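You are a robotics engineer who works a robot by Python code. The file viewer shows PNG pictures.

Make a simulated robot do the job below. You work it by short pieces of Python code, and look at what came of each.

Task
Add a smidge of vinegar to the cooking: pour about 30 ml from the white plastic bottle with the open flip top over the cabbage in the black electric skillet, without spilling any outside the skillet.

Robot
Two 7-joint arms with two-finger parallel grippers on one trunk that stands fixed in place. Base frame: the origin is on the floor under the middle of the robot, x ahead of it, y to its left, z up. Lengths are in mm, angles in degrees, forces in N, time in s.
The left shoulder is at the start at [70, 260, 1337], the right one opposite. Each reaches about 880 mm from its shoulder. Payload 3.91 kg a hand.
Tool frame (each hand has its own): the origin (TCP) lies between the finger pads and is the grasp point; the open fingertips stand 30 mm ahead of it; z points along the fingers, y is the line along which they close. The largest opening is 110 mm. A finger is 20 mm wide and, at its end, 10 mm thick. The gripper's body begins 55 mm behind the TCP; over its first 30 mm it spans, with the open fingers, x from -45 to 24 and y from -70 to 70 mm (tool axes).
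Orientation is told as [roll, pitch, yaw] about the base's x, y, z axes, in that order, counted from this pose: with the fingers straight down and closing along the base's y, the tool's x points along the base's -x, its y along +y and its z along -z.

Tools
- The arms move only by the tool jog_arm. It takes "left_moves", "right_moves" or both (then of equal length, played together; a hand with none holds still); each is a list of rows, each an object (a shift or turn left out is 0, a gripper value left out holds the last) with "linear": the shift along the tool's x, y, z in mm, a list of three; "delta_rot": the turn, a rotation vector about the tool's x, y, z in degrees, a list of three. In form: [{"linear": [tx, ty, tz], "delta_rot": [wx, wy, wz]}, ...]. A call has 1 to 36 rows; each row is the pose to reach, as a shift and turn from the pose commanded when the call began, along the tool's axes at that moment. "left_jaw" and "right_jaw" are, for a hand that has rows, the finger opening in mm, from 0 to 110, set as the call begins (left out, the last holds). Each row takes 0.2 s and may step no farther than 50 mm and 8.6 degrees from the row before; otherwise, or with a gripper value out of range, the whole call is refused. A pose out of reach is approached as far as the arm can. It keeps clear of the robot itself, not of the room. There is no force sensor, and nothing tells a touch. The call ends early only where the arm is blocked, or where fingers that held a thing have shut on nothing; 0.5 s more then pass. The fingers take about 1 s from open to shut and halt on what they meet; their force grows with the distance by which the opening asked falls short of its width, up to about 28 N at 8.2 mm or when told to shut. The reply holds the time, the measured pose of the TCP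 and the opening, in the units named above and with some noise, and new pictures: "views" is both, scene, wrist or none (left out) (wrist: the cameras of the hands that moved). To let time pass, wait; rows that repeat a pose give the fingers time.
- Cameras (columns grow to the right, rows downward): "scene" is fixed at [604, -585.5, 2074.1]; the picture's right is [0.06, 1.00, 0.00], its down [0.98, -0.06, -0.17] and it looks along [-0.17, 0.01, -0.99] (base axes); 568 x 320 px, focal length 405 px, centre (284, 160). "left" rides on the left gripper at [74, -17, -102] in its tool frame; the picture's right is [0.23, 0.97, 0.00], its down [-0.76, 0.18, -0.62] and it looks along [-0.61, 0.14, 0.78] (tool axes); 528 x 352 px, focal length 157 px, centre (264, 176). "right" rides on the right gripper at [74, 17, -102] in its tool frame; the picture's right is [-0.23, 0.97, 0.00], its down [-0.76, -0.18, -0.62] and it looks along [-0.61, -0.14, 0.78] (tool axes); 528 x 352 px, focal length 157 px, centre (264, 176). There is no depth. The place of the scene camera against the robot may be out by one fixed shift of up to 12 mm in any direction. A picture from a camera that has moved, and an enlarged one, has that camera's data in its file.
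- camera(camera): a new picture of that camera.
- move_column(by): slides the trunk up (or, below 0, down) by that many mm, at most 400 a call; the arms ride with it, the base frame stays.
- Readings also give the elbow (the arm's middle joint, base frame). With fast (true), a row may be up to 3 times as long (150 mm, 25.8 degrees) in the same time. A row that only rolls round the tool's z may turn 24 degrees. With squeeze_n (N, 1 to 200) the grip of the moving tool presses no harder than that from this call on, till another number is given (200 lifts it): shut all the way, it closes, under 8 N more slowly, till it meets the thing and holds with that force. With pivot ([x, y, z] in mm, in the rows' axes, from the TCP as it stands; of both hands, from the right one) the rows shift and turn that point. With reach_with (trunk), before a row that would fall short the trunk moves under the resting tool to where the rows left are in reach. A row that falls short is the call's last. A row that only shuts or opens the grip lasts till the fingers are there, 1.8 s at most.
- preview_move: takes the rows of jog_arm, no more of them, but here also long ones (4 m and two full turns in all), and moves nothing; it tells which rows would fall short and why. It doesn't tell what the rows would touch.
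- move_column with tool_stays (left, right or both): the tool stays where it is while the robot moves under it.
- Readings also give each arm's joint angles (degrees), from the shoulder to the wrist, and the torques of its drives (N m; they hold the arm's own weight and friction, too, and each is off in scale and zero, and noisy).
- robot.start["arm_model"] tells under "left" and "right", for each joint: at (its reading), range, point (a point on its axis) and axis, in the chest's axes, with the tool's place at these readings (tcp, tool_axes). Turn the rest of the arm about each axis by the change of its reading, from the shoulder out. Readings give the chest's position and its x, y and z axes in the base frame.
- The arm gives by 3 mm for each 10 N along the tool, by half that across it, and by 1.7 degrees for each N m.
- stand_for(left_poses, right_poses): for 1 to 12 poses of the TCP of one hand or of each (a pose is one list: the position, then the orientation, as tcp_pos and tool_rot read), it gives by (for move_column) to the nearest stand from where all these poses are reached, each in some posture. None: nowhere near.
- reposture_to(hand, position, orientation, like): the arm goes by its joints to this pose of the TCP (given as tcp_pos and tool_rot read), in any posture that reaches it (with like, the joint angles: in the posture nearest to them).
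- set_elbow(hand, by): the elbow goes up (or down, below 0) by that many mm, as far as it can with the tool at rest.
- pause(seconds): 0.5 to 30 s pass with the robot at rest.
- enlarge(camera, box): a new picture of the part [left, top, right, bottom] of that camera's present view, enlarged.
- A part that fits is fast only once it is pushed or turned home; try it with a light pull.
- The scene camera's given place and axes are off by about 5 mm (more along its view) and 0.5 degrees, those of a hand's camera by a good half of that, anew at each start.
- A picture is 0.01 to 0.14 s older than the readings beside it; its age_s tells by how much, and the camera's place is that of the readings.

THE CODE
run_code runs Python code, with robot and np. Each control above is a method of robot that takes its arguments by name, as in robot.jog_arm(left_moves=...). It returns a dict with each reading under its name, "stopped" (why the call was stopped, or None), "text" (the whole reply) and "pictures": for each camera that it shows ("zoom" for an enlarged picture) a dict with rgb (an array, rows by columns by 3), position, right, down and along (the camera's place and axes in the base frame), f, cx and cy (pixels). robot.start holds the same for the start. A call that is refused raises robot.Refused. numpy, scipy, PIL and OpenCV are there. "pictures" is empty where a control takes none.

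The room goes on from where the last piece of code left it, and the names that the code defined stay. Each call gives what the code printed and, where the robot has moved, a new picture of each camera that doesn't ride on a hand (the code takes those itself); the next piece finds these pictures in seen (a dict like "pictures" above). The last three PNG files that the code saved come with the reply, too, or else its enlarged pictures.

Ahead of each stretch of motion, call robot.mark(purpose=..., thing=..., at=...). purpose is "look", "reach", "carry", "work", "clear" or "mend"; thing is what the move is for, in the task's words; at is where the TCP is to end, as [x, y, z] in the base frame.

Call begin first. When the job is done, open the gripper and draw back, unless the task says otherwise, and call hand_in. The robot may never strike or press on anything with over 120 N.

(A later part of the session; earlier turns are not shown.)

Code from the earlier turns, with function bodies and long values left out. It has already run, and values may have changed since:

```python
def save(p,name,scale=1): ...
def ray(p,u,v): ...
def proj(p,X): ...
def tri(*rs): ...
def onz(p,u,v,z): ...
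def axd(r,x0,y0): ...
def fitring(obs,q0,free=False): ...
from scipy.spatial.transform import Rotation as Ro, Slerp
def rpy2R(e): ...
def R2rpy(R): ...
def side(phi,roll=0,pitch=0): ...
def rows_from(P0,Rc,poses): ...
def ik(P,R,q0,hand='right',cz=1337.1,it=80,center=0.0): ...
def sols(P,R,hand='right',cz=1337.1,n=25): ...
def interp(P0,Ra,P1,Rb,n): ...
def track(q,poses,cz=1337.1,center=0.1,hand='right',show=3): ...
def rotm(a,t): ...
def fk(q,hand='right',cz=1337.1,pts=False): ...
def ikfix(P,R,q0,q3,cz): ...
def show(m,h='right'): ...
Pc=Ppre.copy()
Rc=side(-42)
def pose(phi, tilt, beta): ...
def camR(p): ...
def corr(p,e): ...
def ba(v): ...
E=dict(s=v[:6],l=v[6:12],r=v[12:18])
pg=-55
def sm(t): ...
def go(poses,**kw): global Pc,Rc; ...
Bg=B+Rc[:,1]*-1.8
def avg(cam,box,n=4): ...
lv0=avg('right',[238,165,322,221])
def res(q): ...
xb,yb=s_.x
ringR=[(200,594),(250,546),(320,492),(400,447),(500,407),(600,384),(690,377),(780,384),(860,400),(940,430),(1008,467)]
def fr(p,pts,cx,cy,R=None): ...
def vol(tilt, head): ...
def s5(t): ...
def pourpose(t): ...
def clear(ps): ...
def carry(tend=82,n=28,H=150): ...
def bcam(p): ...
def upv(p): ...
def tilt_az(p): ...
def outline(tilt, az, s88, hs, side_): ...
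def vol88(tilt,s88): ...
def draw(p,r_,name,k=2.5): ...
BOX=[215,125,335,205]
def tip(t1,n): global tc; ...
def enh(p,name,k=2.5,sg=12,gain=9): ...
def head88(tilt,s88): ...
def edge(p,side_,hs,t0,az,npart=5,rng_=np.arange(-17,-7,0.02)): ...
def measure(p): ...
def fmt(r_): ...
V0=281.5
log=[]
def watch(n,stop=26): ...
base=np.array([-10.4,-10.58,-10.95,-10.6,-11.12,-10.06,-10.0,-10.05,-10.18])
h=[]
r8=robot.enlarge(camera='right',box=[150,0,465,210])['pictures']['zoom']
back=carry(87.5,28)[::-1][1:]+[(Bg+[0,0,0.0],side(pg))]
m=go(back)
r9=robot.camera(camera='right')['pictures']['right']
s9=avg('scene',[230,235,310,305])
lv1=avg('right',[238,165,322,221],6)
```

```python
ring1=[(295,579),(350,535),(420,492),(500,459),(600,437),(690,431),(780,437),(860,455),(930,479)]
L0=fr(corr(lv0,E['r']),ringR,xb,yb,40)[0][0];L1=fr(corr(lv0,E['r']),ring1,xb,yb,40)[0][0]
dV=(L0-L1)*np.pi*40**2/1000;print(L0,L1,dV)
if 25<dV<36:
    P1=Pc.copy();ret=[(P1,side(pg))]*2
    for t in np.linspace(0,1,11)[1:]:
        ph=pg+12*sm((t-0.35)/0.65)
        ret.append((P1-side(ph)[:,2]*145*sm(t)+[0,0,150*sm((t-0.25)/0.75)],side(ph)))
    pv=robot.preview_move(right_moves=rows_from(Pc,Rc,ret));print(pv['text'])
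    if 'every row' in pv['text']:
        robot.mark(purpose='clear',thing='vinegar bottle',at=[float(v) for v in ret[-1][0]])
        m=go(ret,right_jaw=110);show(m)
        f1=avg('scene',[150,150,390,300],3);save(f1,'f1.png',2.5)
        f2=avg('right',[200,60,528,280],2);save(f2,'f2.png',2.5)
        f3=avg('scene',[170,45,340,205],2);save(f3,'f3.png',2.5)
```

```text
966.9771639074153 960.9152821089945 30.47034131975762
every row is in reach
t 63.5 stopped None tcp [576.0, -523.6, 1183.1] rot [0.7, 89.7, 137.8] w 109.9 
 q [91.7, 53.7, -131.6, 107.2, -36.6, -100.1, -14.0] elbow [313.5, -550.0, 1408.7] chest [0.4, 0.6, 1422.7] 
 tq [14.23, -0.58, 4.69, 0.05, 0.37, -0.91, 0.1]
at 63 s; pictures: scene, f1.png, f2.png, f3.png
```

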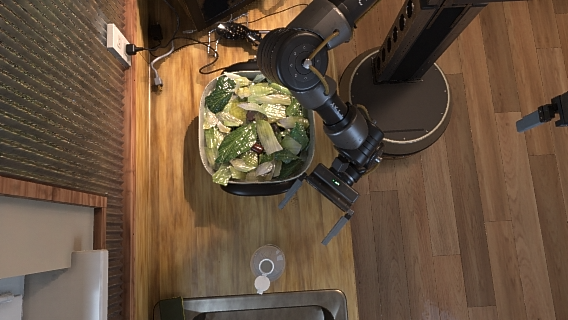

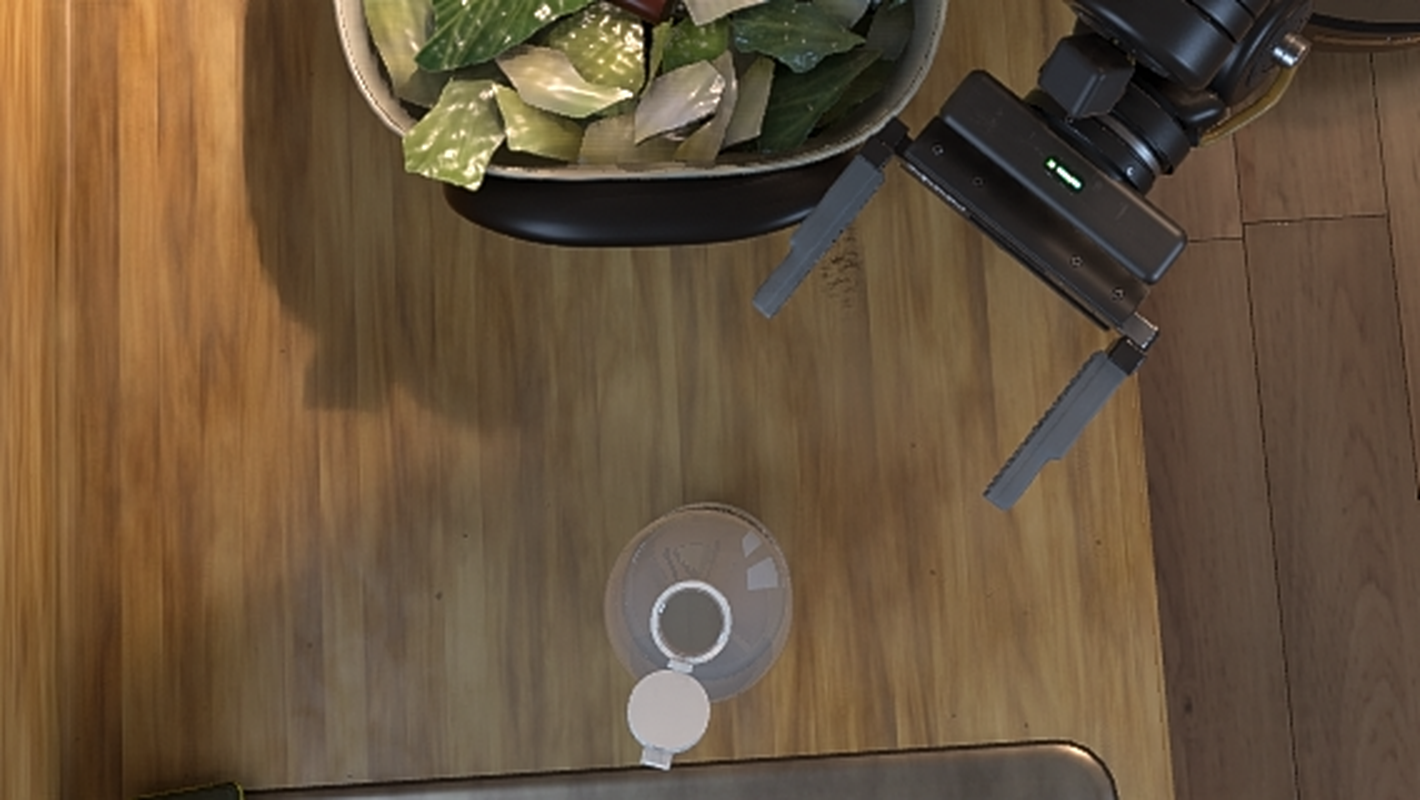

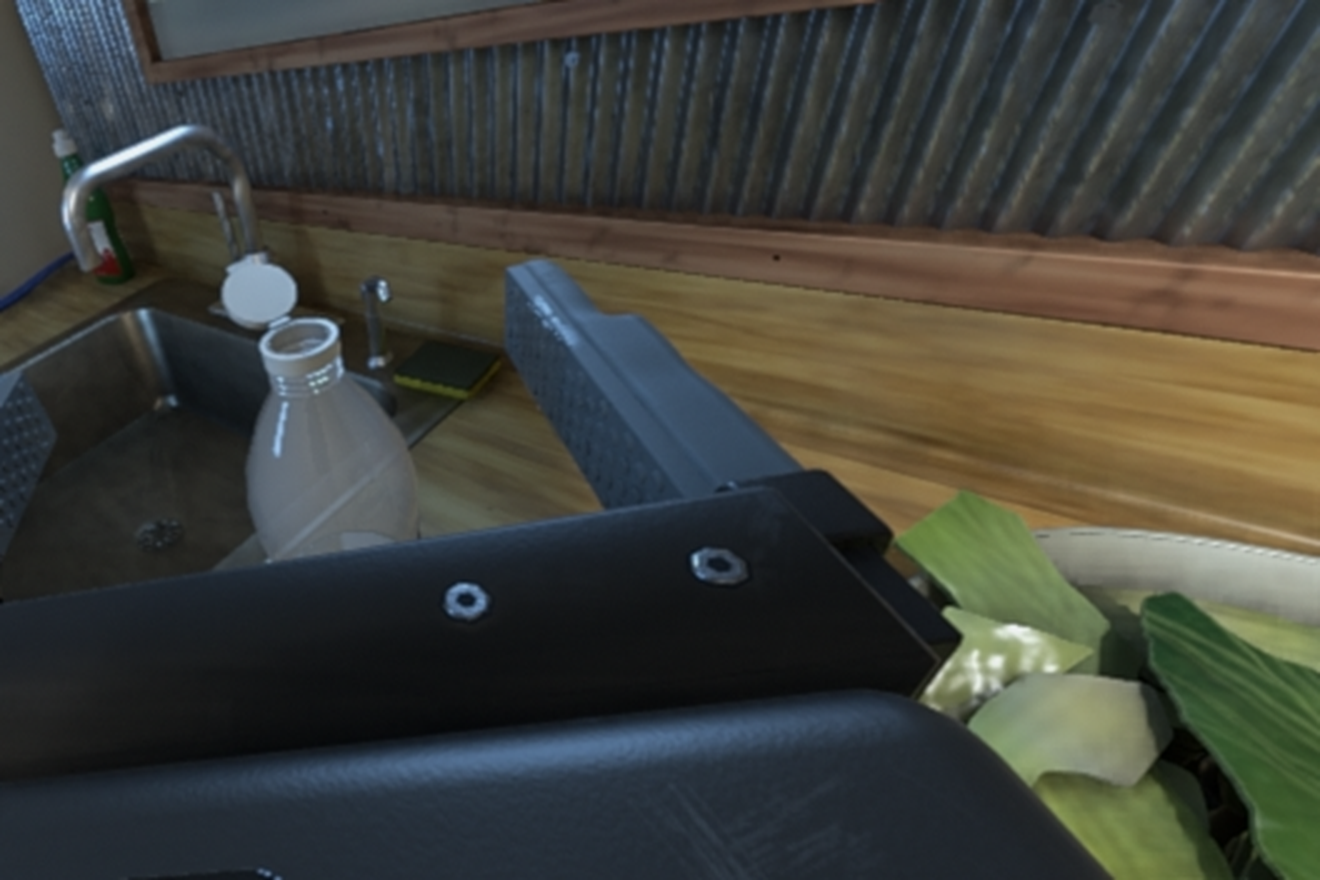

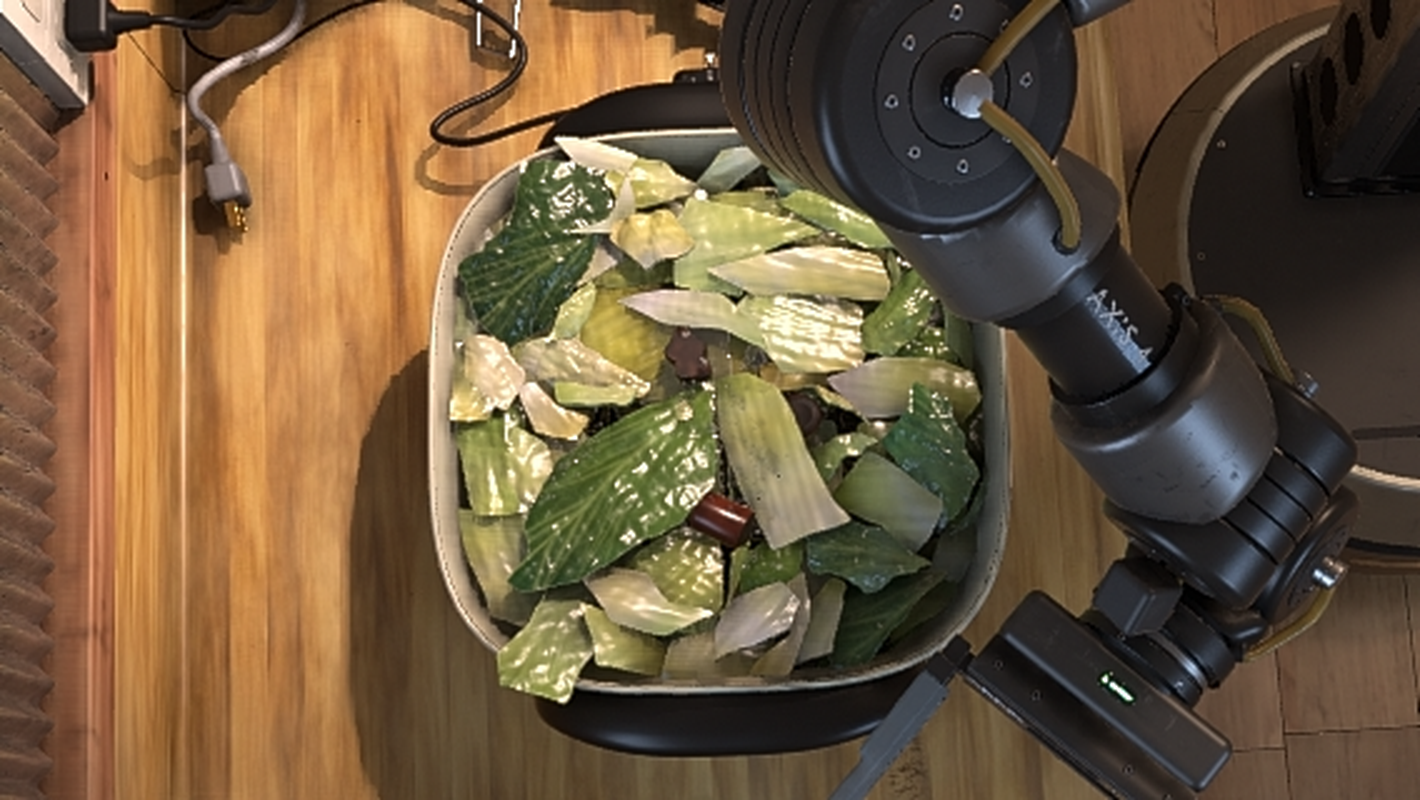

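Request:
hand_in()

```text
Handed in.
```

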